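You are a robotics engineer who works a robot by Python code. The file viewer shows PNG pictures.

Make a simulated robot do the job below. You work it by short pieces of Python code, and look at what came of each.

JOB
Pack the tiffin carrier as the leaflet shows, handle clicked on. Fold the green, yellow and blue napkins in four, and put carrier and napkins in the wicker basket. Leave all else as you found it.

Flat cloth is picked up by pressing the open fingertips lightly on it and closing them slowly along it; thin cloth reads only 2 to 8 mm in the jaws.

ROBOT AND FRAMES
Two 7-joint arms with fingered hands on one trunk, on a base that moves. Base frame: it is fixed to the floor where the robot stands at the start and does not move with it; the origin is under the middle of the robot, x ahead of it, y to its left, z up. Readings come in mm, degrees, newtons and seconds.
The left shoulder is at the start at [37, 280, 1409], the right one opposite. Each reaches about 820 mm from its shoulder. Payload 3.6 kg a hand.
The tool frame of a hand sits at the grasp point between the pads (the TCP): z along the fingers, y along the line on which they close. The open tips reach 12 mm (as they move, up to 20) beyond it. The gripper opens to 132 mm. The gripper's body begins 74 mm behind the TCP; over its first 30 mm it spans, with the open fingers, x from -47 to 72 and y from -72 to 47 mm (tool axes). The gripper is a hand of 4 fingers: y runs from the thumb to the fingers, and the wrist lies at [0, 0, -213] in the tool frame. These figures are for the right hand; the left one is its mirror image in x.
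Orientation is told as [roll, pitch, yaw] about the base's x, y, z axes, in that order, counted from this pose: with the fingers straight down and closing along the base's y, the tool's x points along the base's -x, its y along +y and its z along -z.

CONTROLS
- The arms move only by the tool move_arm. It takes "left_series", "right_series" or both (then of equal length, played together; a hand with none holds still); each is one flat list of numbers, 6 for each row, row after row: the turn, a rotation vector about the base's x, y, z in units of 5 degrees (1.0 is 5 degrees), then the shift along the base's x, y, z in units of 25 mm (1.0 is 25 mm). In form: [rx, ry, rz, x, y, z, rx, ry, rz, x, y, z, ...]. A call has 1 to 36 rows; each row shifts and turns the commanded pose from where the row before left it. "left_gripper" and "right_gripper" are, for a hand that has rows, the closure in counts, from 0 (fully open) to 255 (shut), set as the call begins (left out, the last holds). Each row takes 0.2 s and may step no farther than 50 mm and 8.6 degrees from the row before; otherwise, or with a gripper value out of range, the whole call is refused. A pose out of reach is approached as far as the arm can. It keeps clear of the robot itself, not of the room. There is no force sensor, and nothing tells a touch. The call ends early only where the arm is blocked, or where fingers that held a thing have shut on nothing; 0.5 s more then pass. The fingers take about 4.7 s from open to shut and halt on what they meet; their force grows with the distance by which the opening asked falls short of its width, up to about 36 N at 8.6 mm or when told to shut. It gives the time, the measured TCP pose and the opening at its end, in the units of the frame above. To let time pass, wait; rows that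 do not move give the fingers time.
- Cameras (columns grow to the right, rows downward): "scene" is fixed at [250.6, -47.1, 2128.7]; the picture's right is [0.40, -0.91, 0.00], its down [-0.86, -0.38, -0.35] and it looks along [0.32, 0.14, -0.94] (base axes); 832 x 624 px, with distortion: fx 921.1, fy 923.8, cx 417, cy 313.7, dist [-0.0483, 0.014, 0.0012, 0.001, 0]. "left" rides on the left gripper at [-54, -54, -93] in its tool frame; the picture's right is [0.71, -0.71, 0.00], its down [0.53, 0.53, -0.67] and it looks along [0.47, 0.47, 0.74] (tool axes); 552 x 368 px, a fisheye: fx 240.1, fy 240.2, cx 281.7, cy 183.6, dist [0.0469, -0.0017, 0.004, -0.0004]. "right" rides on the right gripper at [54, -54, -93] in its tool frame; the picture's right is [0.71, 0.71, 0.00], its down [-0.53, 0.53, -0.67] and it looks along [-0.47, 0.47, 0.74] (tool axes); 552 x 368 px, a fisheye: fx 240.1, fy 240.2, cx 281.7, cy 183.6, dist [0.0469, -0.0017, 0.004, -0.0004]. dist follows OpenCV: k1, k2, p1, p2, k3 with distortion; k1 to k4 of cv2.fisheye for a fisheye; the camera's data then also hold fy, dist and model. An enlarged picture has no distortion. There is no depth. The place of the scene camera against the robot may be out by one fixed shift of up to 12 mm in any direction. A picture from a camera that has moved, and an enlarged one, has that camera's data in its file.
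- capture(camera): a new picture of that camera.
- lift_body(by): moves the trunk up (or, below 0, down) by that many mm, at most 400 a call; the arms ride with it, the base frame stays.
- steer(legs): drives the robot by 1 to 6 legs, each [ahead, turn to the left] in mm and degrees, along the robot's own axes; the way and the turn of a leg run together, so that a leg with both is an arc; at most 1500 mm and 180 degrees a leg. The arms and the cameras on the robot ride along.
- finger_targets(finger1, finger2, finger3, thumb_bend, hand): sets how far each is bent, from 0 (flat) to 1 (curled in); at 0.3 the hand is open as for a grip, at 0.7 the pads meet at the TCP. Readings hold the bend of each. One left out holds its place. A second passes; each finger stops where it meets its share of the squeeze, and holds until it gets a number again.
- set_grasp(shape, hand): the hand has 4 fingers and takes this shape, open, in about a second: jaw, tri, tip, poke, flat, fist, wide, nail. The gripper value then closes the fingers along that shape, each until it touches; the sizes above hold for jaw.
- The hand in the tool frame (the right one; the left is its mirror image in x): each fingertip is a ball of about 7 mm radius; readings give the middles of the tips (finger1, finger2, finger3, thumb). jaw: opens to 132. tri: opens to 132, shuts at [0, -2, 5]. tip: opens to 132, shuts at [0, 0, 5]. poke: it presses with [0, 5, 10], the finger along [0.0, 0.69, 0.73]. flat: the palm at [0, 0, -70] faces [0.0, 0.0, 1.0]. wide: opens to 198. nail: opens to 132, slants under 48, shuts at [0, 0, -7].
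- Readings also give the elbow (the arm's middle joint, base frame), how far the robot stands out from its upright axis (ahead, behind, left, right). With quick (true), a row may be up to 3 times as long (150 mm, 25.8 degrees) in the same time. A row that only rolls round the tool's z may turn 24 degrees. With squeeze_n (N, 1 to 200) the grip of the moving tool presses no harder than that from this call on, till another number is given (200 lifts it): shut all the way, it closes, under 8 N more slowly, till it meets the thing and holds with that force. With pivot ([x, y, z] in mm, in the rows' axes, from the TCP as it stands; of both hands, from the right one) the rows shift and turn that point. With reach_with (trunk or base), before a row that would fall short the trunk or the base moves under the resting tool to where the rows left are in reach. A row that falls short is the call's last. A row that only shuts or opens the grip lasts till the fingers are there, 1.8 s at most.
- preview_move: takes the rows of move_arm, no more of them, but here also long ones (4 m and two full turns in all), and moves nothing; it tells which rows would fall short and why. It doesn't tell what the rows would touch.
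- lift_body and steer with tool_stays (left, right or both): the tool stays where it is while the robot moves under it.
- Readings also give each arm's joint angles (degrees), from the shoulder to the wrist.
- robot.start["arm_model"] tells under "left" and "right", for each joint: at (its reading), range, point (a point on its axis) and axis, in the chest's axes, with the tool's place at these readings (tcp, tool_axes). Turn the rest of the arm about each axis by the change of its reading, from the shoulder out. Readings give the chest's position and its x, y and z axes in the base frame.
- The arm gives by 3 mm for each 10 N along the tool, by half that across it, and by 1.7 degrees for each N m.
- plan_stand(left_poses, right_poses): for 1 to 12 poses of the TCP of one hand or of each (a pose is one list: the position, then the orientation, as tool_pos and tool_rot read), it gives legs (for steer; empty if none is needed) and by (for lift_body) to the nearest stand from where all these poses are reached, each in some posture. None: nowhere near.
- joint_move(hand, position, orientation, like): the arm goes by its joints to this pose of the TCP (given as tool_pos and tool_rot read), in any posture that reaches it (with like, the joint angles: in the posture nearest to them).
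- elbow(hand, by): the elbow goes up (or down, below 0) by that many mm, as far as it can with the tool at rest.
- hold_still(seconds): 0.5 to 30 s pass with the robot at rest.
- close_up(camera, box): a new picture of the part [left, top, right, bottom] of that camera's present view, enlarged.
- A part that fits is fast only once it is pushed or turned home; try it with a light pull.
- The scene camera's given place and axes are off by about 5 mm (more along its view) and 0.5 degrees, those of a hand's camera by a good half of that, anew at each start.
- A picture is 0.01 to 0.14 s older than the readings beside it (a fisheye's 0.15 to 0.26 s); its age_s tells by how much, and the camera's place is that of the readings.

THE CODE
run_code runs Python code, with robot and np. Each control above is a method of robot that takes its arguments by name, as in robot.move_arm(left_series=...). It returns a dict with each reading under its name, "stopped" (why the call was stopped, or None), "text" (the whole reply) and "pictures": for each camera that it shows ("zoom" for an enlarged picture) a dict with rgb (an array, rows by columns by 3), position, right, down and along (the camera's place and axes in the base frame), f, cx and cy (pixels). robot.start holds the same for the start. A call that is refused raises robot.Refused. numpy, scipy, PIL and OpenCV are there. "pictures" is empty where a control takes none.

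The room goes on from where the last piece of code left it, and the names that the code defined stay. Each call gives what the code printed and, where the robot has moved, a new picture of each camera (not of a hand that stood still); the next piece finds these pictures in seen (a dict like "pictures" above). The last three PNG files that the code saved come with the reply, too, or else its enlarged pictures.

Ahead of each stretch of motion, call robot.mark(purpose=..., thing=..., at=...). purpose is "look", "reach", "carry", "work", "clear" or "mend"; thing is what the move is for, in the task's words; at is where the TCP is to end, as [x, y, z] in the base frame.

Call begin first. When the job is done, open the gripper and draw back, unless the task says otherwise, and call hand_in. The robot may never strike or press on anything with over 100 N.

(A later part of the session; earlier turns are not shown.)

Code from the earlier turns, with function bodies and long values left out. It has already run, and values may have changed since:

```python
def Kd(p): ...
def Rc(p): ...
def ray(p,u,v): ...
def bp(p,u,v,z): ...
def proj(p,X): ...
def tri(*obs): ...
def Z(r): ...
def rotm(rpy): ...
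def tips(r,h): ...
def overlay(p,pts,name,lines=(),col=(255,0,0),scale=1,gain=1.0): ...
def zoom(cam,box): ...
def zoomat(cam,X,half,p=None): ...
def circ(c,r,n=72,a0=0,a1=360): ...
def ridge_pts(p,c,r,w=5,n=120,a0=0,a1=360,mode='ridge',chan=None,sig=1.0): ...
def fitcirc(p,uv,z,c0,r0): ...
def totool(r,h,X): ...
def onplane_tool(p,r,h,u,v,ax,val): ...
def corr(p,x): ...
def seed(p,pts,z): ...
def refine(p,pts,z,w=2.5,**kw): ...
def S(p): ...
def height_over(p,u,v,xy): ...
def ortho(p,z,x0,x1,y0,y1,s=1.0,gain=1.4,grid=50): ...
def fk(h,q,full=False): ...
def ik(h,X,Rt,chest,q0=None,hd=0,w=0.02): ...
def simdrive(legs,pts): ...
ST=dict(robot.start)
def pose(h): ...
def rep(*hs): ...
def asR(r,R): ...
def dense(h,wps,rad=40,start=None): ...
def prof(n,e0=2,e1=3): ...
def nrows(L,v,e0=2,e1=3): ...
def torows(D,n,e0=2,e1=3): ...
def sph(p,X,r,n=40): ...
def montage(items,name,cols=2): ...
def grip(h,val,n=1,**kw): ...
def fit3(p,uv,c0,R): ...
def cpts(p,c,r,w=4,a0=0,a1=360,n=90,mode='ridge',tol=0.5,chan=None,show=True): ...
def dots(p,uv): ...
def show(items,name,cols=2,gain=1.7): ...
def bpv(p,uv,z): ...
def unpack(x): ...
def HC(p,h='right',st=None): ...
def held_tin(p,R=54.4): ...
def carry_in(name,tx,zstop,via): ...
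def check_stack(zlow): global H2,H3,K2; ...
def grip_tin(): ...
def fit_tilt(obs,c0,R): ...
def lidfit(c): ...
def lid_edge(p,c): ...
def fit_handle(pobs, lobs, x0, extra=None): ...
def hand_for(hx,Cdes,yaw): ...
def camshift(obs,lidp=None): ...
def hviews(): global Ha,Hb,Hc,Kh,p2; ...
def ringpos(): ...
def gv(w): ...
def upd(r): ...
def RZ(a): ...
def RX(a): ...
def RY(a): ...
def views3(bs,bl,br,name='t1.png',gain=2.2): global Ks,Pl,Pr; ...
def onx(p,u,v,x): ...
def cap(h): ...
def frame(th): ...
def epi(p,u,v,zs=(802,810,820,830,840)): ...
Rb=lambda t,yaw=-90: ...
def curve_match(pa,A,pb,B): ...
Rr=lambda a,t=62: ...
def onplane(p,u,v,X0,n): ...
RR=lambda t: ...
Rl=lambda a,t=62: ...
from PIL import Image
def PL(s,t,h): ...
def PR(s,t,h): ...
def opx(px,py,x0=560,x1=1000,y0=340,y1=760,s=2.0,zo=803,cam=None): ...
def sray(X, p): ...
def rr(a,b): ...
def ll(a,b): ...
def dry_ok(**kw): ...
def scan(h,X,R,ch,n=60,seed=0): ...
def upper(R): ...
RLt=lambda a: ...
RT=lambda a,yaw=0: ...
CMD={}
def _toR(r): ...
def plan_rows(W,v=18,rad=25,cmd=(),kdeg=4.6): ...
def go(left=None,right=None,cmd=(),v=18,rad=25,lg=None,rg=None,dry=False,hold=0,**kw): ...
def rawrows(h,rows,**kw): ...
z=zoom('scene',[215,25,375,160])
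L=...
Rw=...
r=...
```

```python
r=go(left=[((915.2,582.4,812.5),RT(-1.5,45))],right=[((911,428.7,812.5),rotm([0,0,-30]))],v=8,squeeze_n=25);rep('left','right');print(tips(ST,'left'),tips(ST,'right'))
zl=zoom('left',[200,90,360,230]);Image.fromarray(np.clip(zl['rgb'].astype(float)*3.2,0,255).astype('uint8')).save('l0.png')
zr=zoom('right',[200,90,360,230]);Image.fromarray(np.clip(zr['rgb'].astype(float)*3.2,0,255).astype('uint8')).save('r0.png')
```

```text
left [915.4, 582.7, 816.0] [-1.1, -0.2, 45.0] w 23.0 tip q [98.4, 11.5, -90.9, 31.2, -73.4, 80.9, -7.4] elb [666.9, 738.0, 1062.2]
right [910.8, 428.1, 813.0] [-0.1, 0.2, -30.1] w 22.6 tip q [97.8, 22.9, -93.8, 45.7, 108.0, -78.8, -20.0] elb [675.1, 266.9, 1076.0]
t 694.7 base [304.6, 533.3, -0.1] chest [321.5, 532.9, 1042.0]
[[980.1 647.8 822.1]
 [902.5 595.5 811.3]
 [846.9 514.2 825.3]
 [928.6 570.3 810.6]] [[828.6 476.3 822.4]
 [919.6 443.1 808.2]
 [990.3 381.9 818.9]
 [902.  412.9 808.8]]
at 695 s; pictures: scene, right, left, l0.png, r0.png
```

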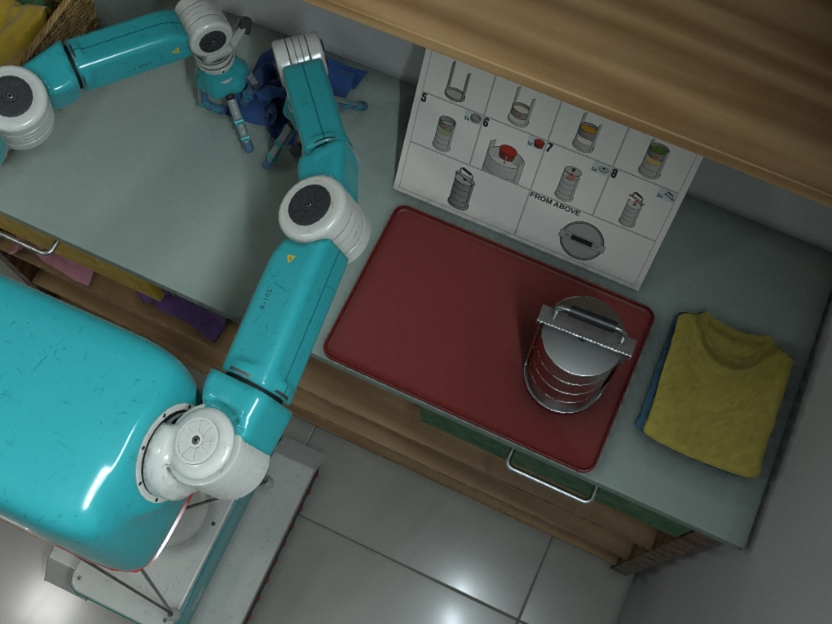

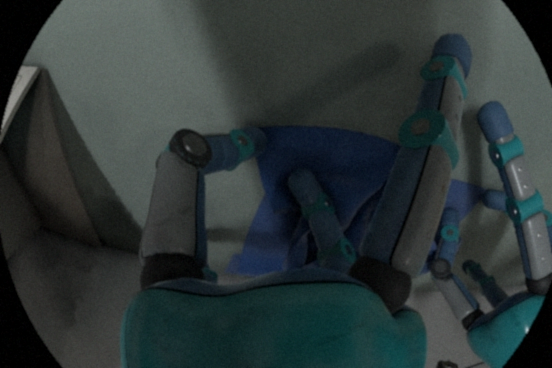

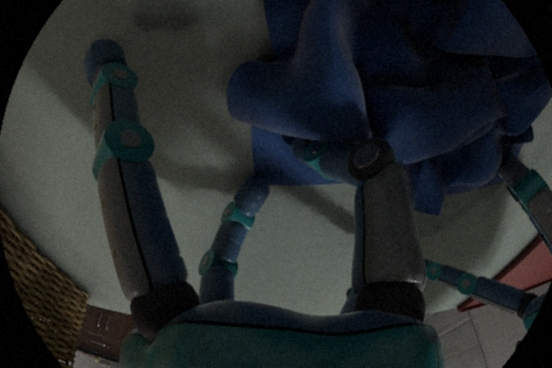

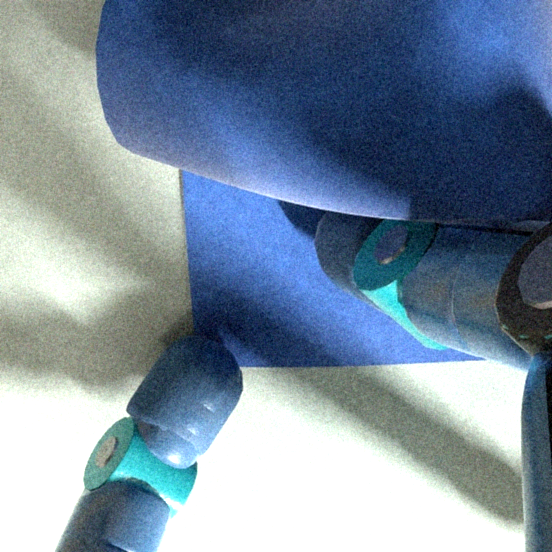

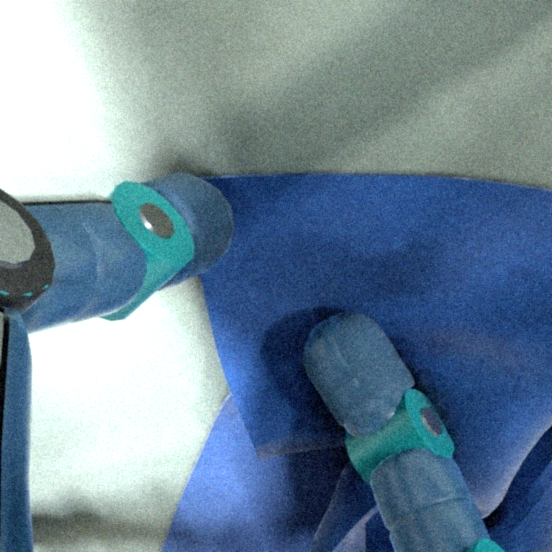

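```python
r=go(left=[((915.2,582.4,812.7),RT(-3.0,45))],right=[((911,428.7,810.5),rotm([0,0,-30]))],cmd=('left','right'),v=8,squeeze_n=25);rep('left','right');print(tips(ST,'left')[[1,3]],tips(ST,'right')[[1,3]])
robot.mark(purpose='work',thing='blue napkin',at=[915,582,813])
r=robot.move_arm(left_series=[0]*6,right_series=[0]*6,left_gripper=255,right_gripper=255,squeeze_n=25);upd(r);rep('left','right');print(tips(ST,'left')[[1,3]],tips(ST,'right')[[1,3]])
zl=zoom('left',[200,90,360,230]);Image.fromarray(np.clip(zl['rgb'].astype(float)*3.2,0,255).astype('uint8')).save('l0.png')
zr=zoom('right',[200,90,360,230]);Image.fromarray(np.clip(zr['rgb'].astype(float)*3.2,0,255).astype('uint8')).save('r0.png')
```

```text
left [914.7, 583.6, 816.4] [-2.7, -0.2, 45.4] w 24.0 tip q [98.3, 14.4, -90.9, 36.7, -73.9, 78.5, -4.4] elb [669.9, 752.9, 1066.1]
right [910.5, 428.1, 812.5] [0.0, 0.1, -30.1] w 24.0 tip q [97.7, 23.0, -93.7, 45.8, 107.8, -78.6, -19.9] elb [675.0, 266.9, 1075.1]
t 695.5 base [304.6, 533.3, -0.1] chest [320.8, 533.3, 1041.9]
[[902.8 595.1 810.8]
 [927.2 572.3 812.1]] [[919.3 443.1 807.7]
 [901.7 412.9 808.3]]
left [914.8, 583.4, 819.2] [-2.9, -0.3, 45.4] w 0.0 tip q [98.5, 14.5, -90.8, 36.8, -73.9, 78.6, -4.3] elb [670.2, 754.1, 1068.1]
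right [910.5, 428.7, 814.0] [-0.1, 0.1, -30.1] w 0.0 tip q [97.8, 22.8, -93.7, 45.4, 107.9, -78.9, -20.2] elb [675.1, 267.9, 1076.1]
t 697.6 base [304.6, 533.3, -0.1] chest [320.3, 533.0, 1042.1]
[[913.1 584.7 810.8]
 [916.5 580.6 813.2]] [[913.7 435.  808.1]
 [908.6 424.  806.5]]
at 698 s; pictures: scene, right, left, l0.png, r0.png
```

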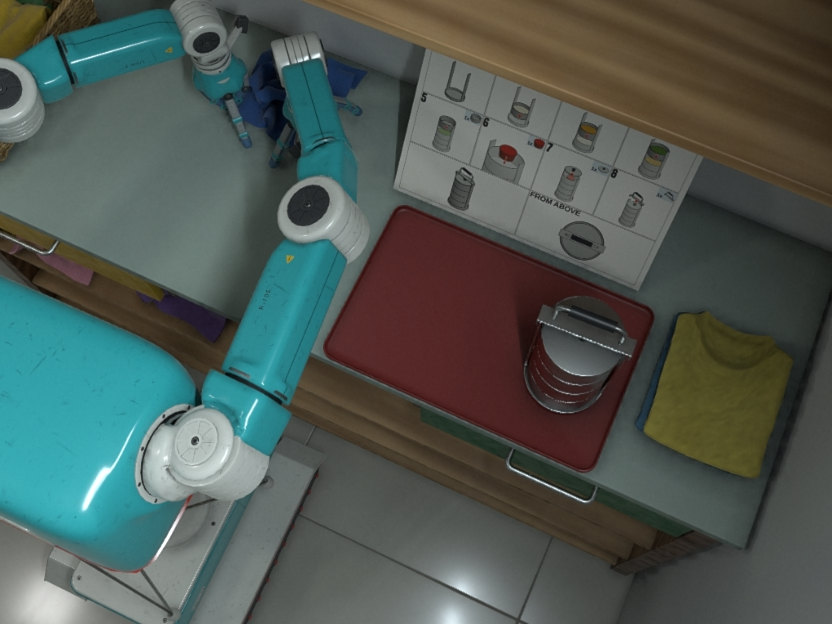

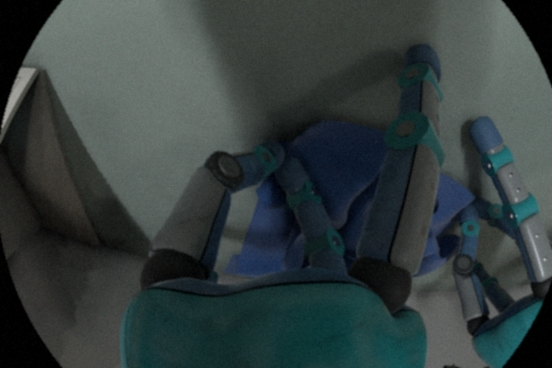

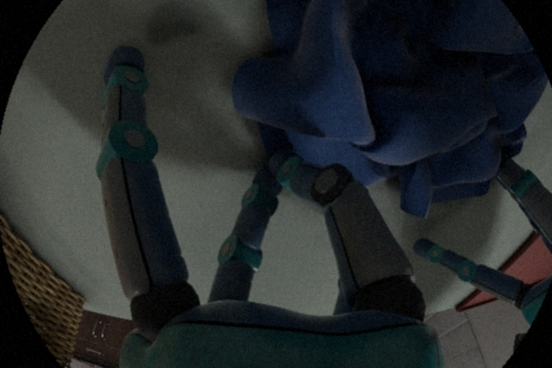

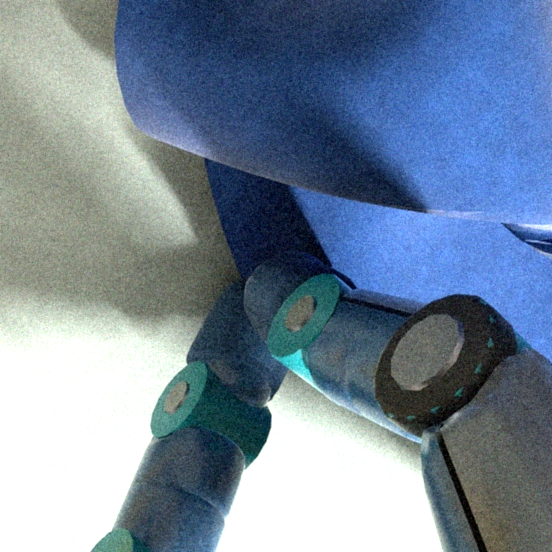

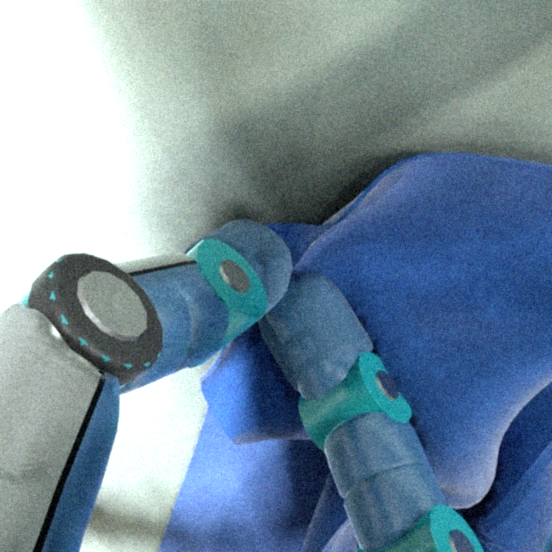

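```python
robot.mark(purpose='carry',thing='blue napkin',at=[905,586,850])
r=go(left=[((914,583,830),None),((905,587,850),rotm([0,0,45]))],right=[((910,428,828),None),((902,424,850),None)],cmd=('left','right'),v=10,rad=10,squeeze_n=25);rep('left','right');print(r['stopped'],tips(ST,'left')[[1,3]],tips(ST,'right')[[1,3]])
zl=zoom('left',[190,70,390,250]);Image.fromarray(np.clip(zl['rgb'].astype(float)*3.2,0,255).astype('uint8')).save('l0.png')
zr=zoom('right',[190,70,390,250]);Image.fromarray(np.clip(zr['rgb'].astype(float)*3.2,0,255).astype('uint8')).save('r0.png')
```

```text
left [905.5, 587.3, 850.5] [-0.1, -0.2, 45.4] w 0.0 tip q [101.6, 16.0, -90.4, 38.9, -72.6, 83.7, -3.1] elb [670.2, 756.1, 1088.2]
right [901.7, 423.0, 849.7] [-0.2, 0.2, -30.0] w 0.0 tip q [101.5, 27.3, -94.2, 52.3, 110.0, -80.4, -17.4] elb [673.0, 249.9, 1103.9]
t 700.2 base [304.6, 533.3, -0.1] chest [321.7, 533.0, 1042.6]
None [[902.2 590.7 845.6]
 [909.2 583.5 846.6]] [[904.8 428.2 843.8]
 [899.8 418.3 842.2]]
at 700 s; pictures: scene, right, left, l0.png, r0.png
```

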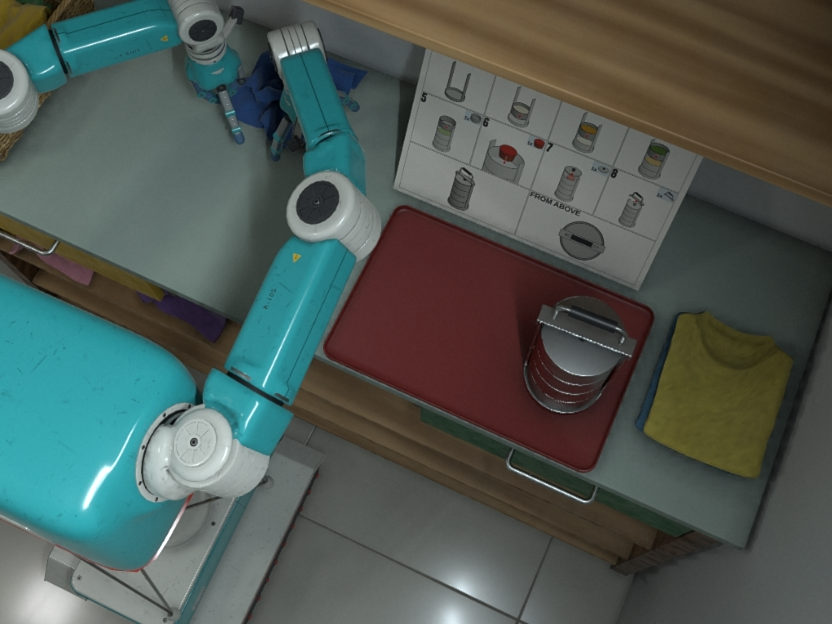

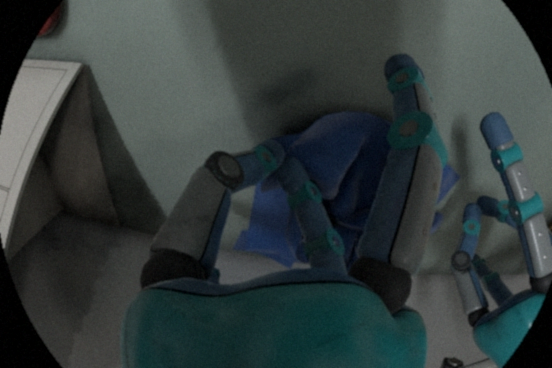

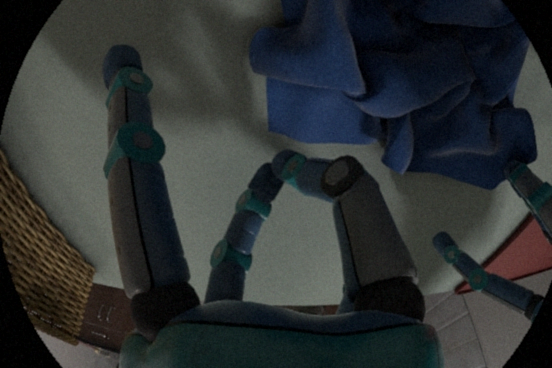

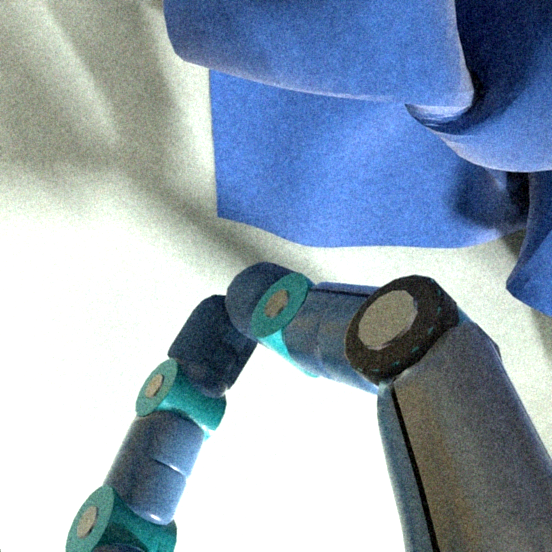

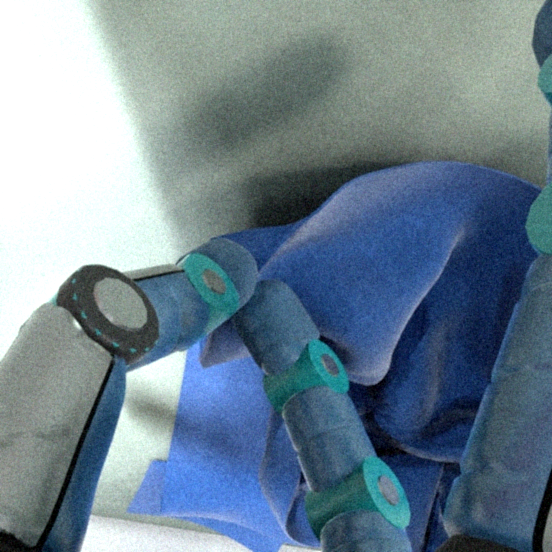

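```python
robot.mark(purpose='carry',thing='blue napkin',at=[690,425,1182])
r=robot.lift_body(by=55);upd(r);rep('left','right')
Rw=[((850,425,985),rotm([0,0,-45])),((760,425,1085),rotm([0,0,-75])),((700,425,1175),rotm([0,0,-105])),((690,425,1190),rotm([0,0,-120]))]
L=[((850,660,970),rotm([0,0,70])),((760,690,1020),Rl(0,22)),((690,660,1030),Rl(5,50)),((672,615,1020),Rl(8,65))]
if dry_ok(left=L,right=Rw,v=20,rad=40):
    r=go(left=L,right=Rw,v=20,rad=40,lg=gv(30),squeeze_n=25);rep('left','right');print(r['stopped'])
    Pl=cap('left');Image.fromarray(np.clip(Pl['rgb'].astype(float)*3,0,255).astype('uint8')).resize((1104,736),Image.LANCZOS).save('l.png')
    zr=zoom('right',[175,0,395,200]);Image.fromarray(np.clip(zr['rgb'].astype(float)*3,0,255).astype('uint8')).resize((828,828),Image.LANCZOS).save('r.png')
```

```text
left [905.5, 587.7, 903.5] [0.2, -0.1, 45.3] w 0.0 tip q [98.5, 12.7, -86.8, 32.8, -75.9, 85.7, -6.2] elb [661.0, 743.9, 1133.9]
right [901.9, 423.3, 903.7] [-0.2, 0.3, -30.0] w 0.0 tip q [84.3, 20.3, -53.2, 48.1, 71.8, -99.1, -19.3] elb [665.9, 258.0, 1083.9]
t 701.5 base [304.6, 533.3, -0.1] chest [315.4, 532.9, 1097.6]
every row is in reach
left fingertips at the last pose, as now bent (base frame): [[666.0, 652.0, 944.0], [667.0, 609.0, 1020.0], [676.0, 580.0, 1105.0], [677.0, 612.0, 1020.0]]
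right fingertips at the last pose, as now bent (base frame): [[727.0, 490.0, 1187.0], [695.0, 422.0, 1185.0], [652.0, 359.0, 1187.0], [686.0, 428.0, 1184.0]] 25

left [671.3, 614.6, 1022.3] [-0.3, 64.9, 97.8] w 30.5 tip q [76.5, 78.3, -70.9, 133.9, -60.3, 19.8, 60.3] elb [527.8, 1068.8, 1150.0]
right [690.1, 424.9, 1191.2] [0.2, -0.1, -119.8] w 0.0 tip q [123.5, 49.5, -72.0, 89.6, 125.7, -105.6, 103.4] elb [589.2, 171.0, 1312.1]
t 707.2 base [304.6, 533.3, -0.1] chest [314.6, 533.0, 1098.0]
None
at 707 s; pictures: scene, right, left, l.png, r.png
```

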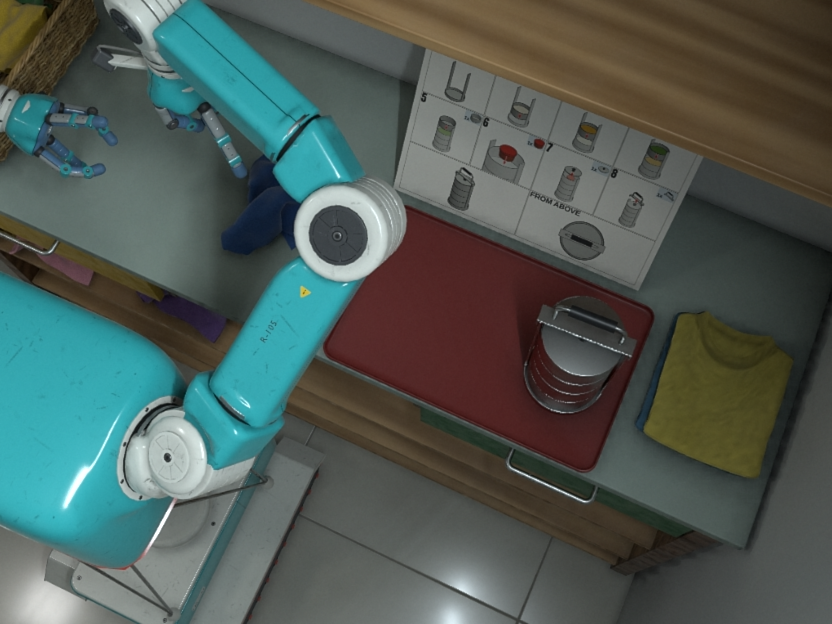

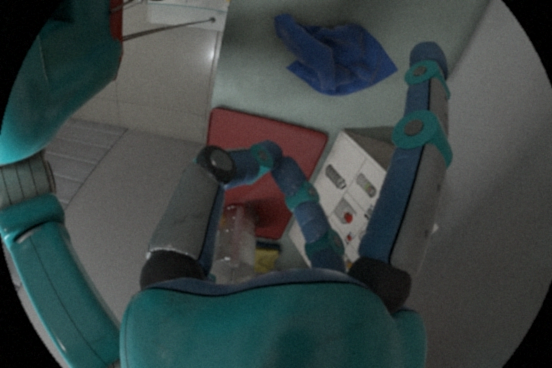

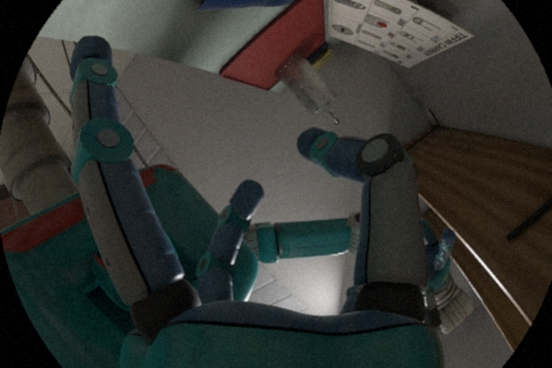

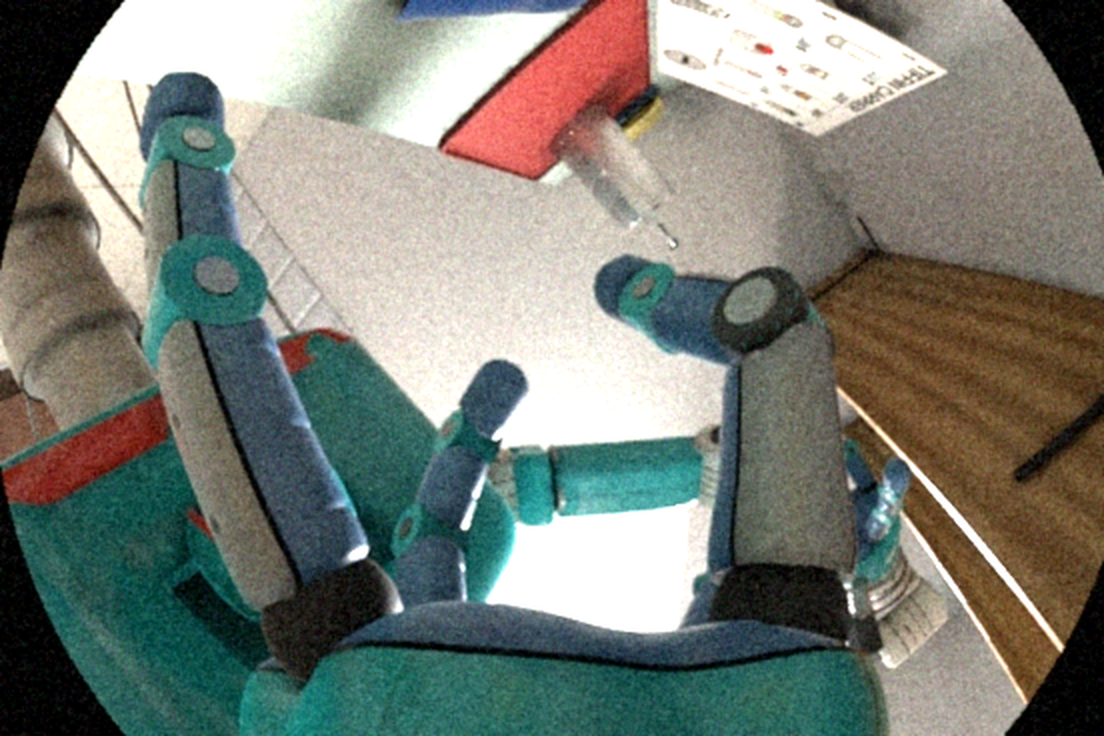

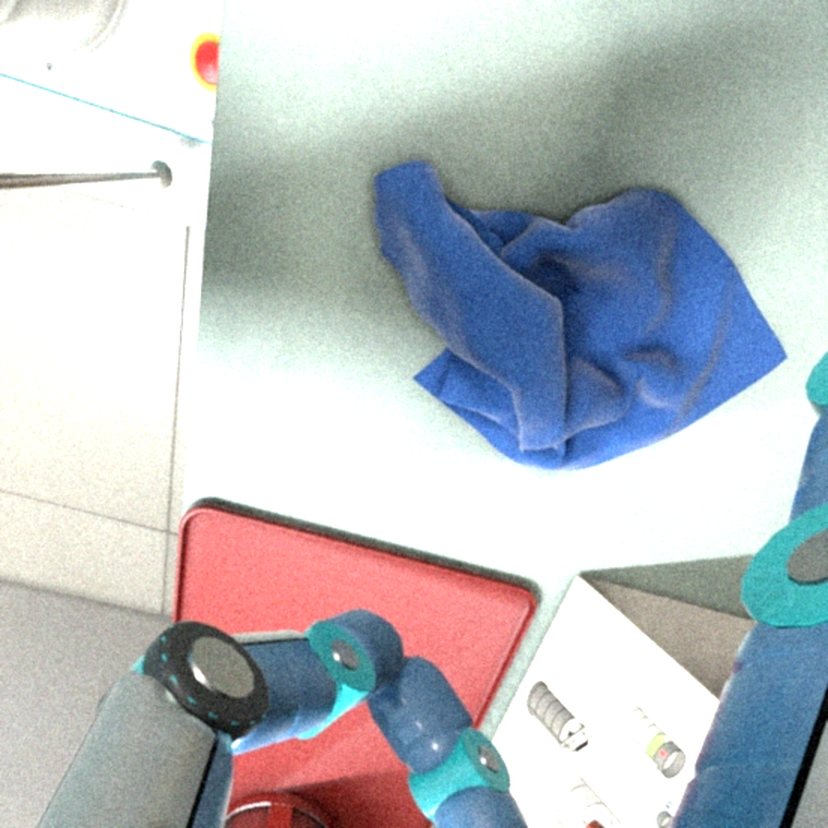

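```python
zr=zoom('right',[255,0,405,120]);a=ortho(zr,803,620,990,330,580,2.6,gain=2.6);a.save('o.png')
z=zoom('scene',[200,130,330,280]);ortho(z,803,620,990,330,580,2.6,gain=2.6).save('o2.png')
Image.fromarray(np.clip(zr['rgb'].astype(float)*2.8,0,255).astype('uint8')).resize((900,900),Image.LANCZOS).save('r.png')
```

```text
at 707 s; pictures: o.png, o2.png, r.png
```

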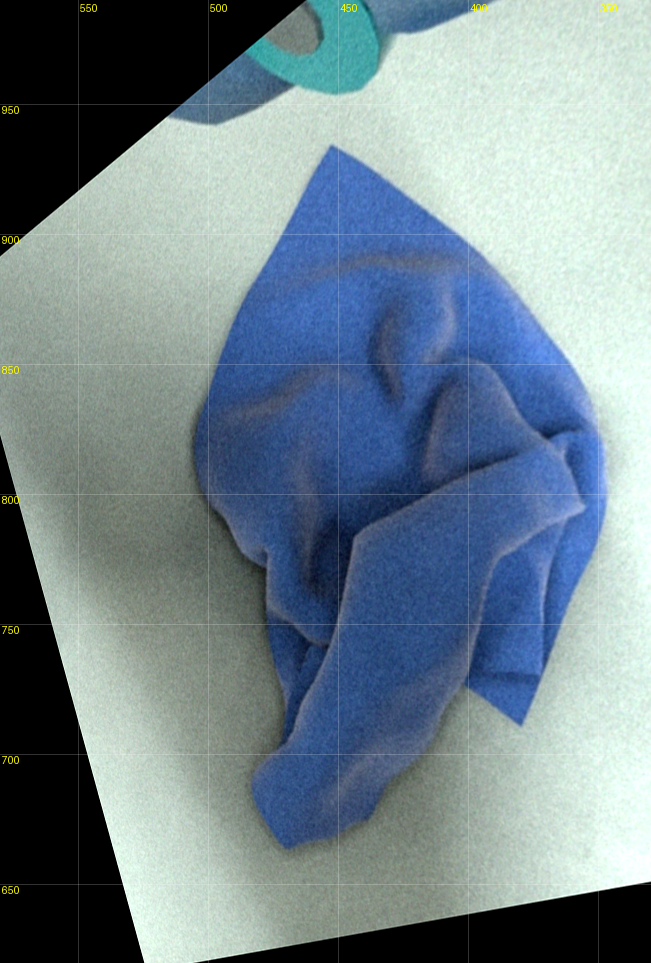

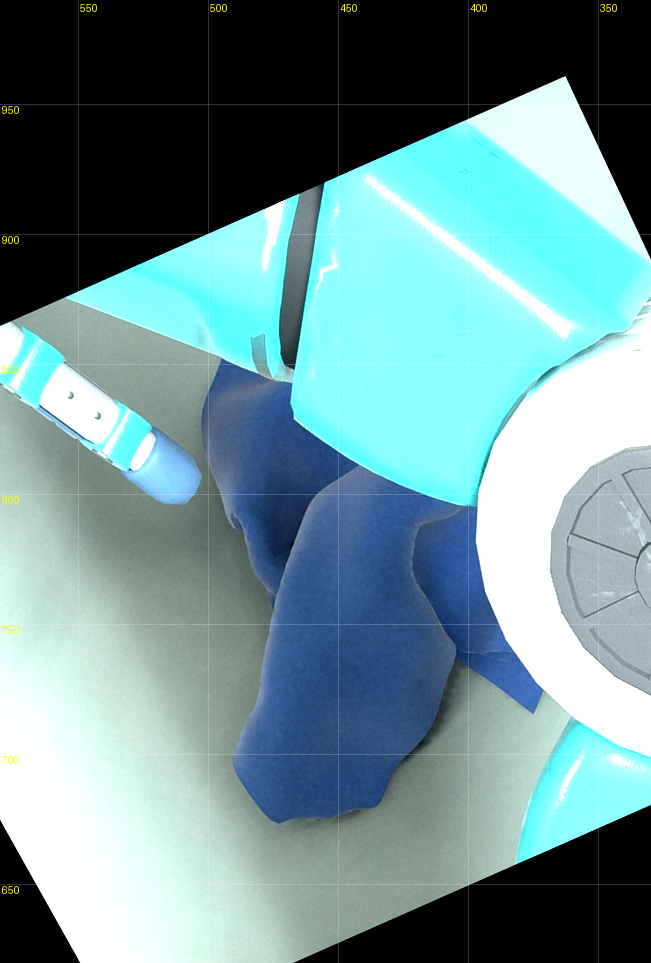

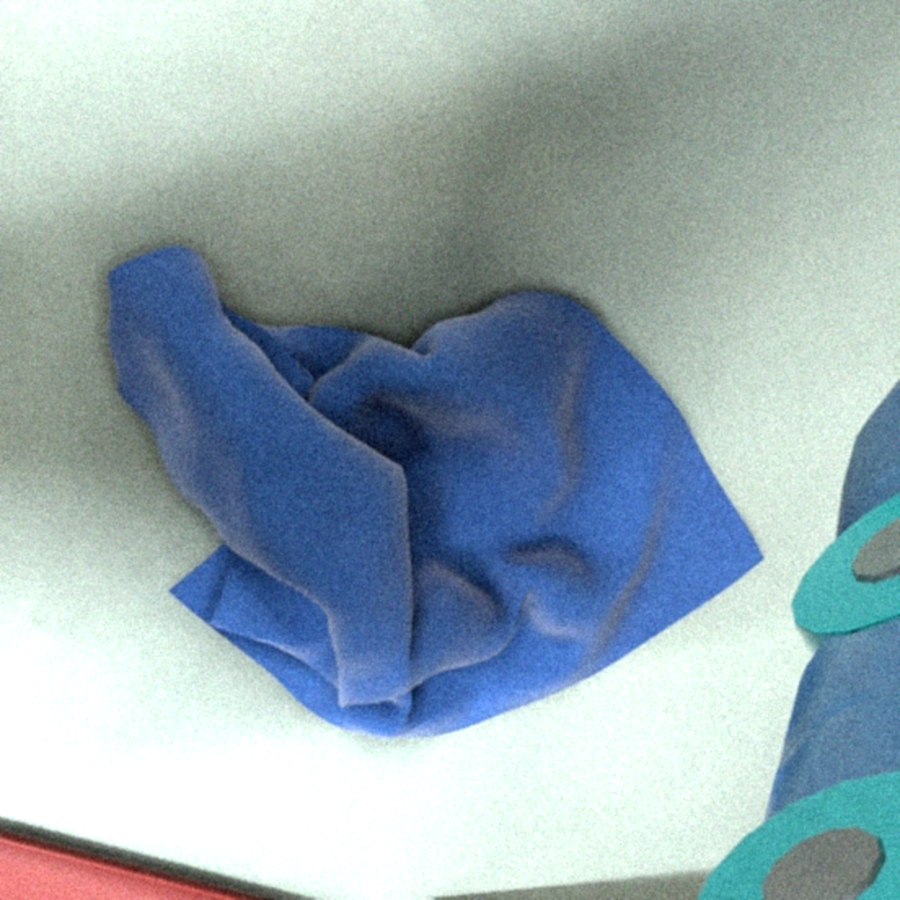

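```python
robot.mark(purpose='mend',thing='blue napkin',at=[906,451,813])
Rw=[((760,432,1080),rotm([0,0,-108])),((880,447,905),rotm([0,0,-90])),((905,450,832),rotm([0,0,-85]))]
if dry_ok(right=Rw,v=26,rad=40):
    r=go(right=Rw,v=26,rad=40,rg=gv(32),squeeze_n=25);rep('right');print(r['stopped'],tips(ST,'right'))
    Pr=cap('right');ortho(Pr,802,860,960,400,500,7.0,gain=2.6,grid=10).save('r.png')
```

```text
every row is in reach
right fingertips at the last pose, as now bent (base frame): [[897.0, 537.0, 833.0], [908.0, 450.0, 828.0], [911.0, 365.0, 833.0], [898.0, 449.0, 827.0]] 19

right [904.5, 450.2, 830.9] [-0.2, -0.1, -85.1] w 33.6 tip q [89.5, 15.2, -83.2, 37.4, 95.8, -80.9, 34.1] elb [664.9, 293.8, 1090.0]
t 711.4 base [304.6, 533.3, -0.1] chest [314.7, 532.9, 1097.7]
None [[896.8 541.5 836.5]
 [927.7 452.3 825.8]
 [912.5 355.  840.2]
 [881.2 448.7 825.9]]
at 711 s; pictures: scene, right, r.png
```

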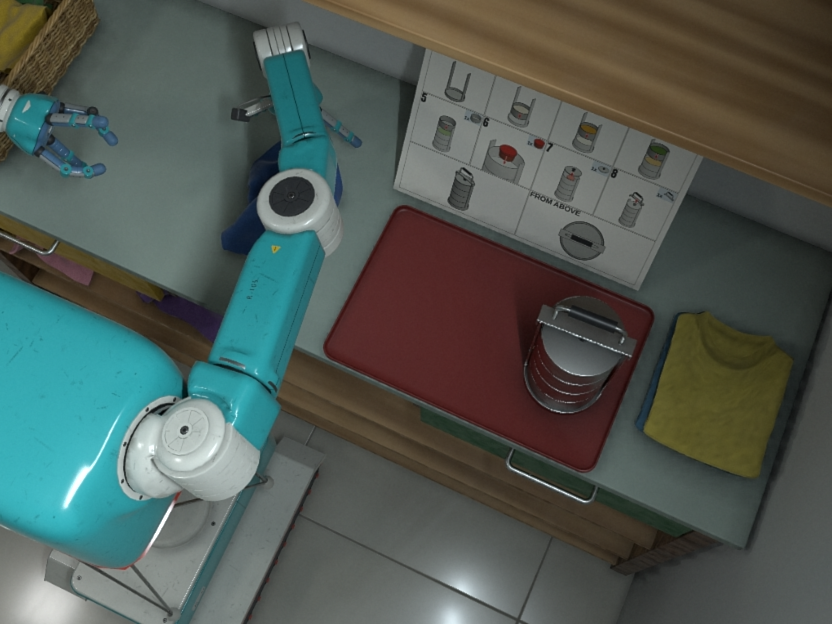

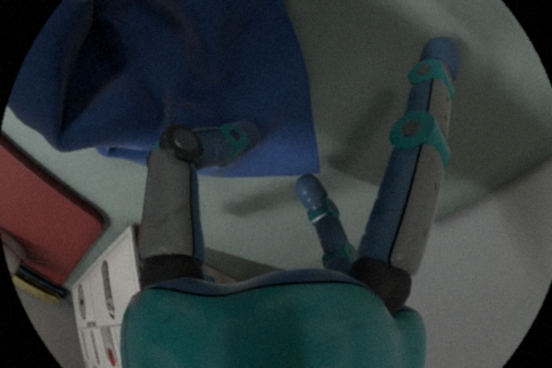

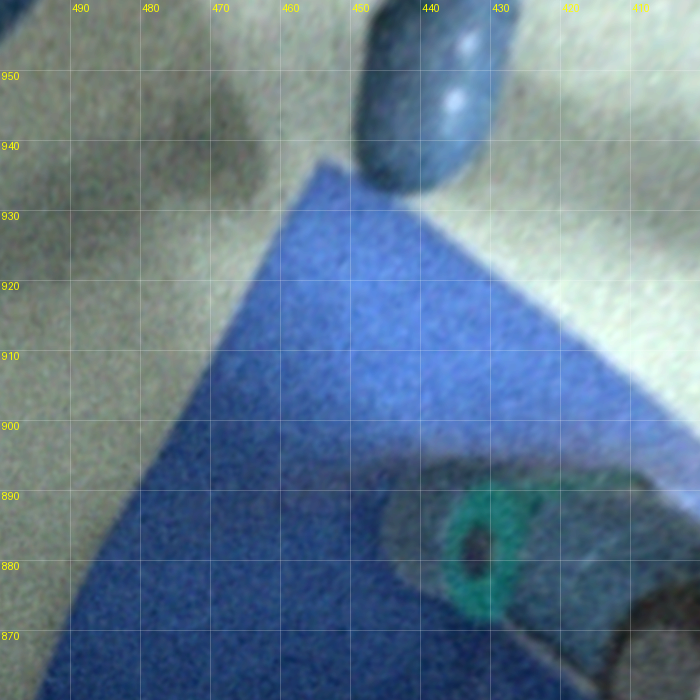

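```python
rep('left','right')
print(tips(ST,'right'))
p=cap('right')
Image.fromarray(p['rgb']).resize((1104,736)).save('r.png')
z=zoom('right',[170,90,400,320])
Image.fromarray(z['rgb']).save('rz.png')
import inspect
```

```text
left [671.6, 614.5, 1022.0] [-0.3, 64.9, 97.7] w 30.5 tip q [76.5, 78.2, -70.9, 133.8, -60.4, 19.9, 60.4] elb [527.8, 1068.8, 1150.0]
right [904.5, 450.2, 830.9] [-0.2, -0.1, -85.1] w 33.6 tip q [89.5, 15.2, -83.2, 37.4, 95.8, -80.9, 34.1] elb [664.9, 293.8, 1090.0]
t 711.4 base [304.6, 533.3, -0.1] chest [314.7, 532.9, 1097.7]
[[896.8 541.5 836.5]
 [927.7 452.3 825.8]
 [912.5 355.  840.2]
 [881.2 448.7 825.9]]
at 711 s; pictures: r.png, rz.png
```

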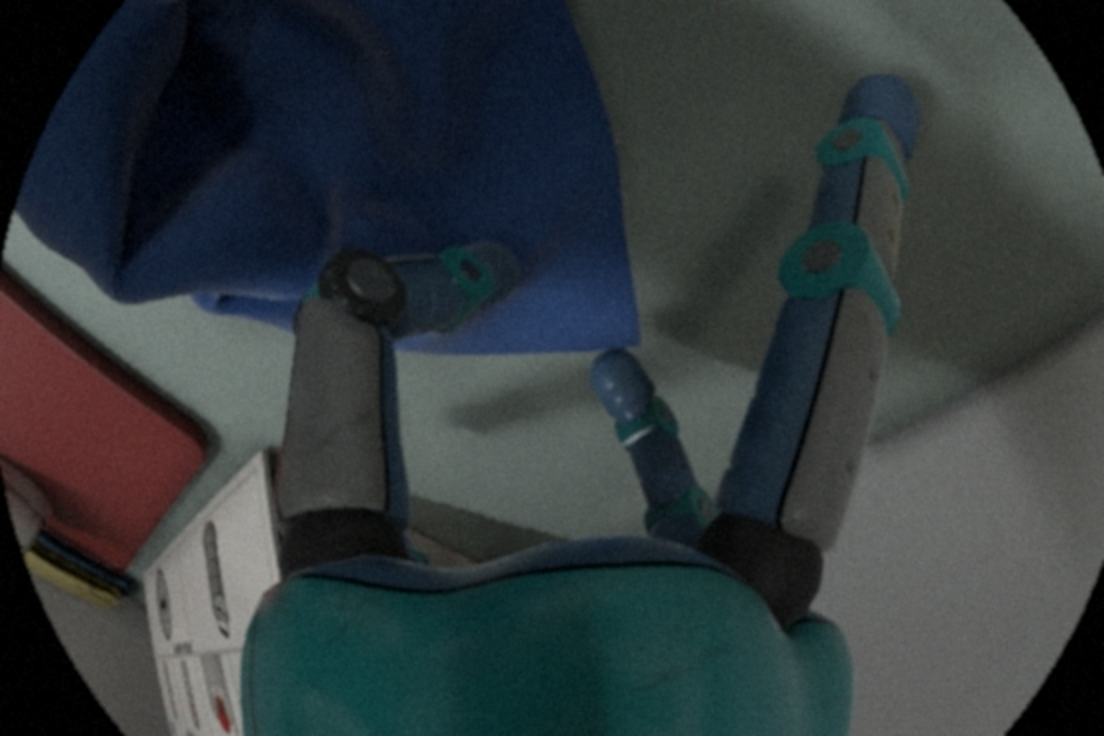

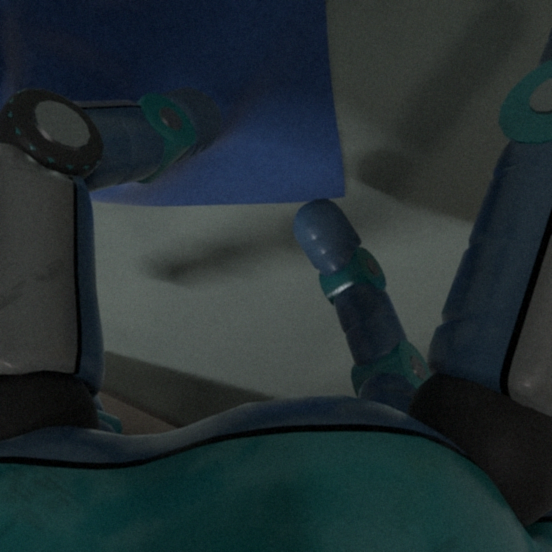

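```python
print(bp(p,639/2,344/2,803), bp(p,400/2,351/2,803), bp(p,610/2,150/2,803))
s=robot.capture(camera='scene')['pictures']['scene']
Image.fromarray(s['rgb']).save('s.png')
ortho(p,803,780,980,340,560,3,gain=1.8).save('o.png')
print(CMD)
```

```text
[936.5 454.4 803. ] [886.6 390.4 803. ] [879.3 485.7 803. ]
{'left': (array([ 672.,  615., 1020.]), array([[ 0.1, -1. ,  0.1],
       [-0.4, -0.1, -0.9],
       [ 0.9, -0. , -0.4]])), 'right': (array([905., 450., 832.]), array([[-0.1,  1. ,  0. ],
       [ 1. ,  0.1,  0. ],
       [ 0. ,  0. , -1. ]]))}
at 711 s; pictures: s.png, o.png
```

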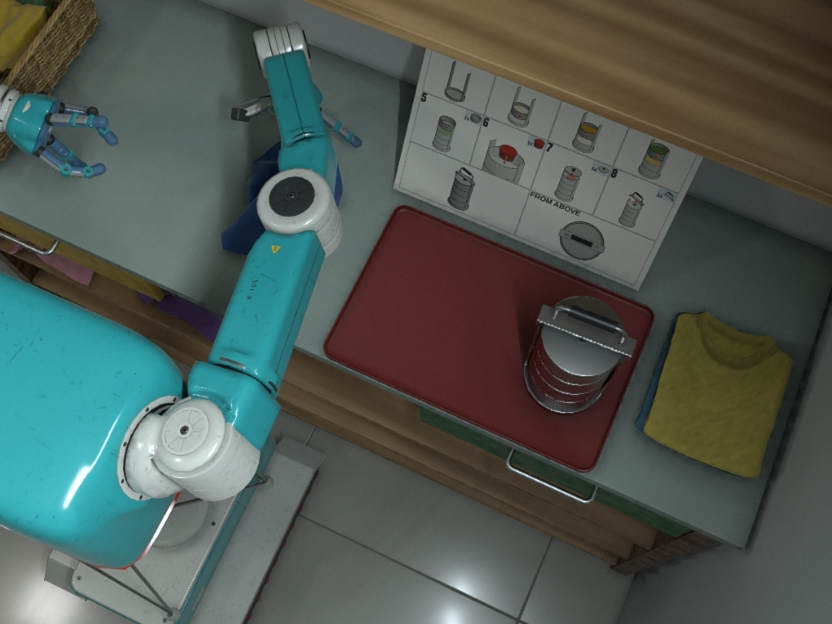

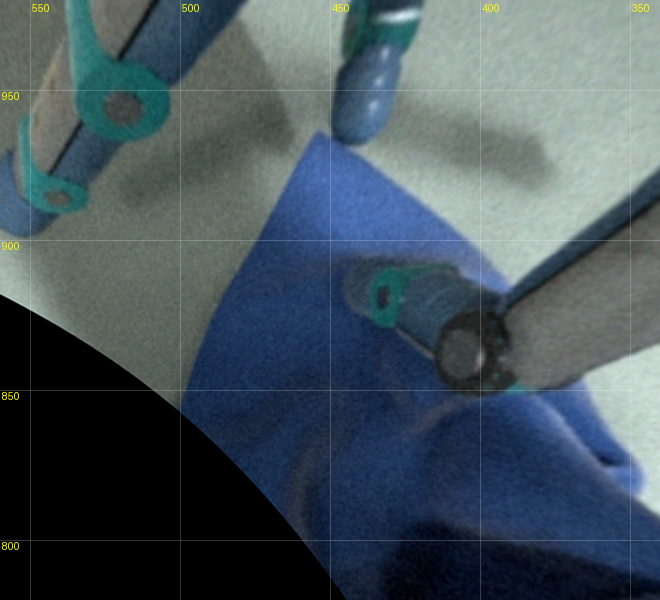

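```python
robot.mark(purpose='reach',thing='blue napkin',at=[906,450,811])
go(right=[([906.3,450.3,820],[0,0,-85]),([906.3,450.3,810.5],[0,0,-85])],v=6,rad=3)
rep('right');print(tips(ST,'right'))
p=cap('right');Image.fromarray(p['rgb']).resize((1104,736)).save('r.png')
```

```text
right [905.9, 449.9, 812.6] [-0.1, -0.1, -85.2] w 33.6 tip q [87.9, 13.3, -83.2, 34.1, 94.9, -79.5, 32.5] elb [661.9, 302.0, 1078.0]
t 712.9 base [304.6, 533.3, -0.1] chest [314.4, 533.1, 1097.8]
[[898.3 541.2 818.2]
 [929.1 451.9 807.6]
 [913.7 354.6 821.9]
 [882.6 448.4 807.5]]
at 713 s; pictures: scene, right, r.png
```

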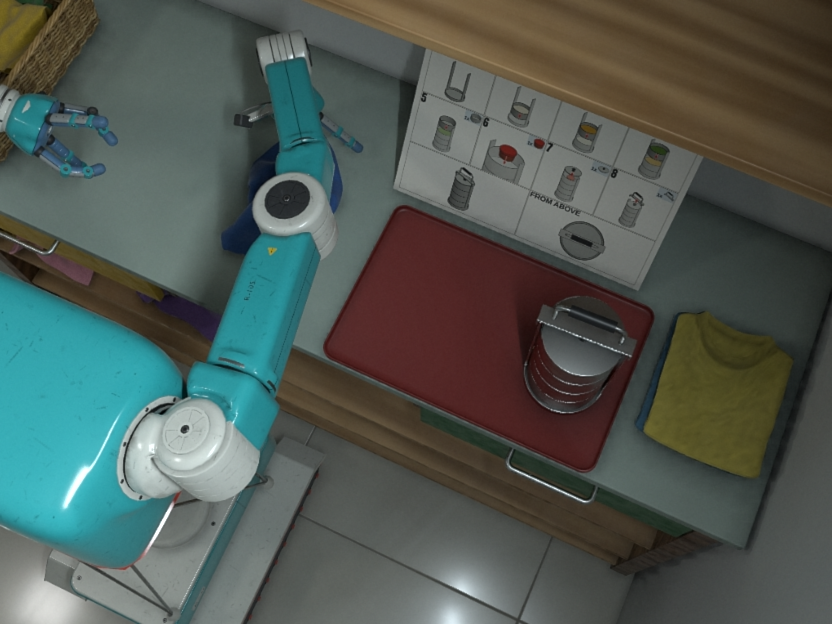

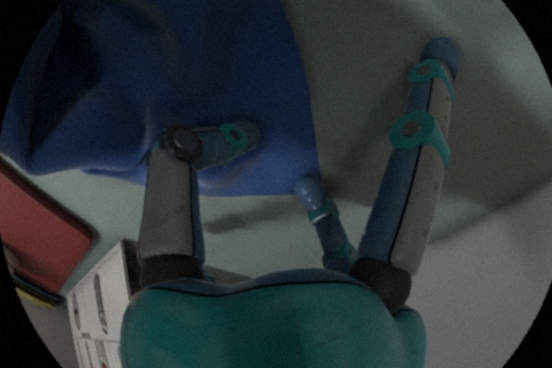

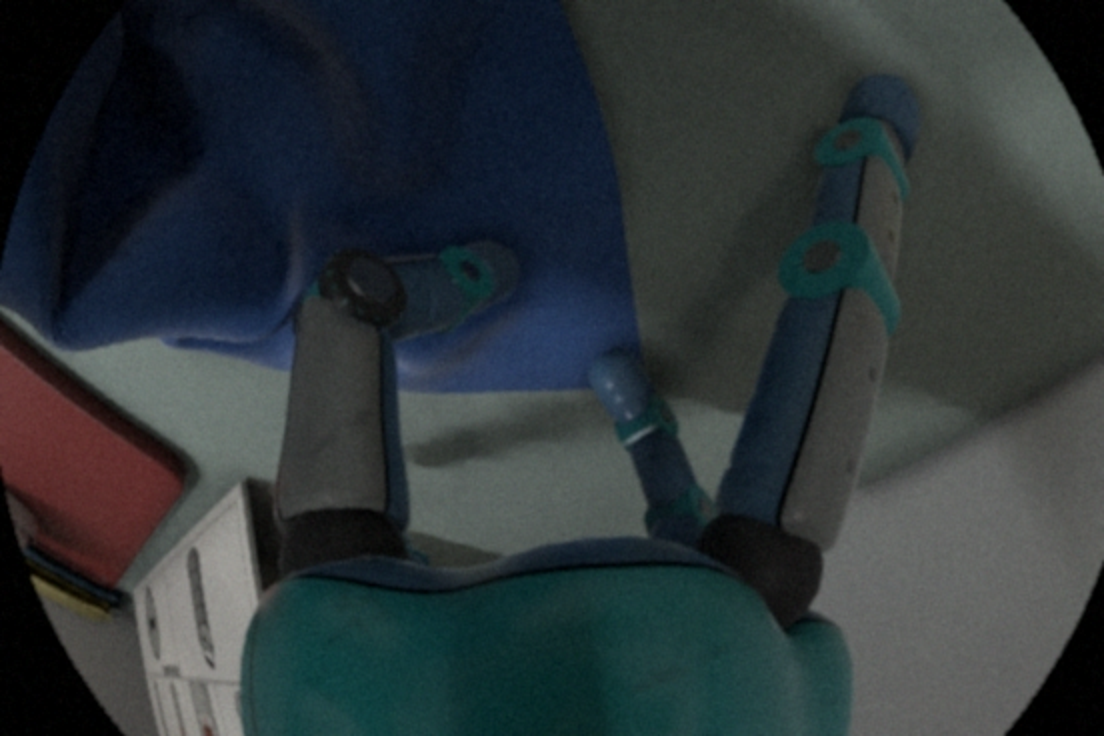

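```python
robot.mark(purpose='work',thing='blue napkin',at=[906,450,812])
grip('right',255,n=1,squeeze_n=25)
rep('right');print(tips(ST,'right'))
p=cap('right');Image.fromarray(p['rgb']).resize((1104,736)).save('r.png')
z=zoom('right',[220,100,350,230]);Image.fromarray(np.clip(z['rgb']*1.8,0,255).astype('uint8')).save('rz.png')
```

```text
right [906.5, 449.5, 814.6] [0.0, -0.2, -85.2] w 0.0 tip q [88.0, 13.3, -83.1, 33.9, 94.9, -79.6, 32.4] elb [662.9, 302.1, 1079.0]
t 715.2 base [304.6, 533.3, -0.1] chest [314.1, 533.0, 1097.9]
[[898.9 538.  815.2]
 [911.5 449.9 807.6]
 [914.4 361.5 818.3]
 [906.8 449.  810.5]]
at 715 s; pictures: scene, right, r.png, rz.png
```

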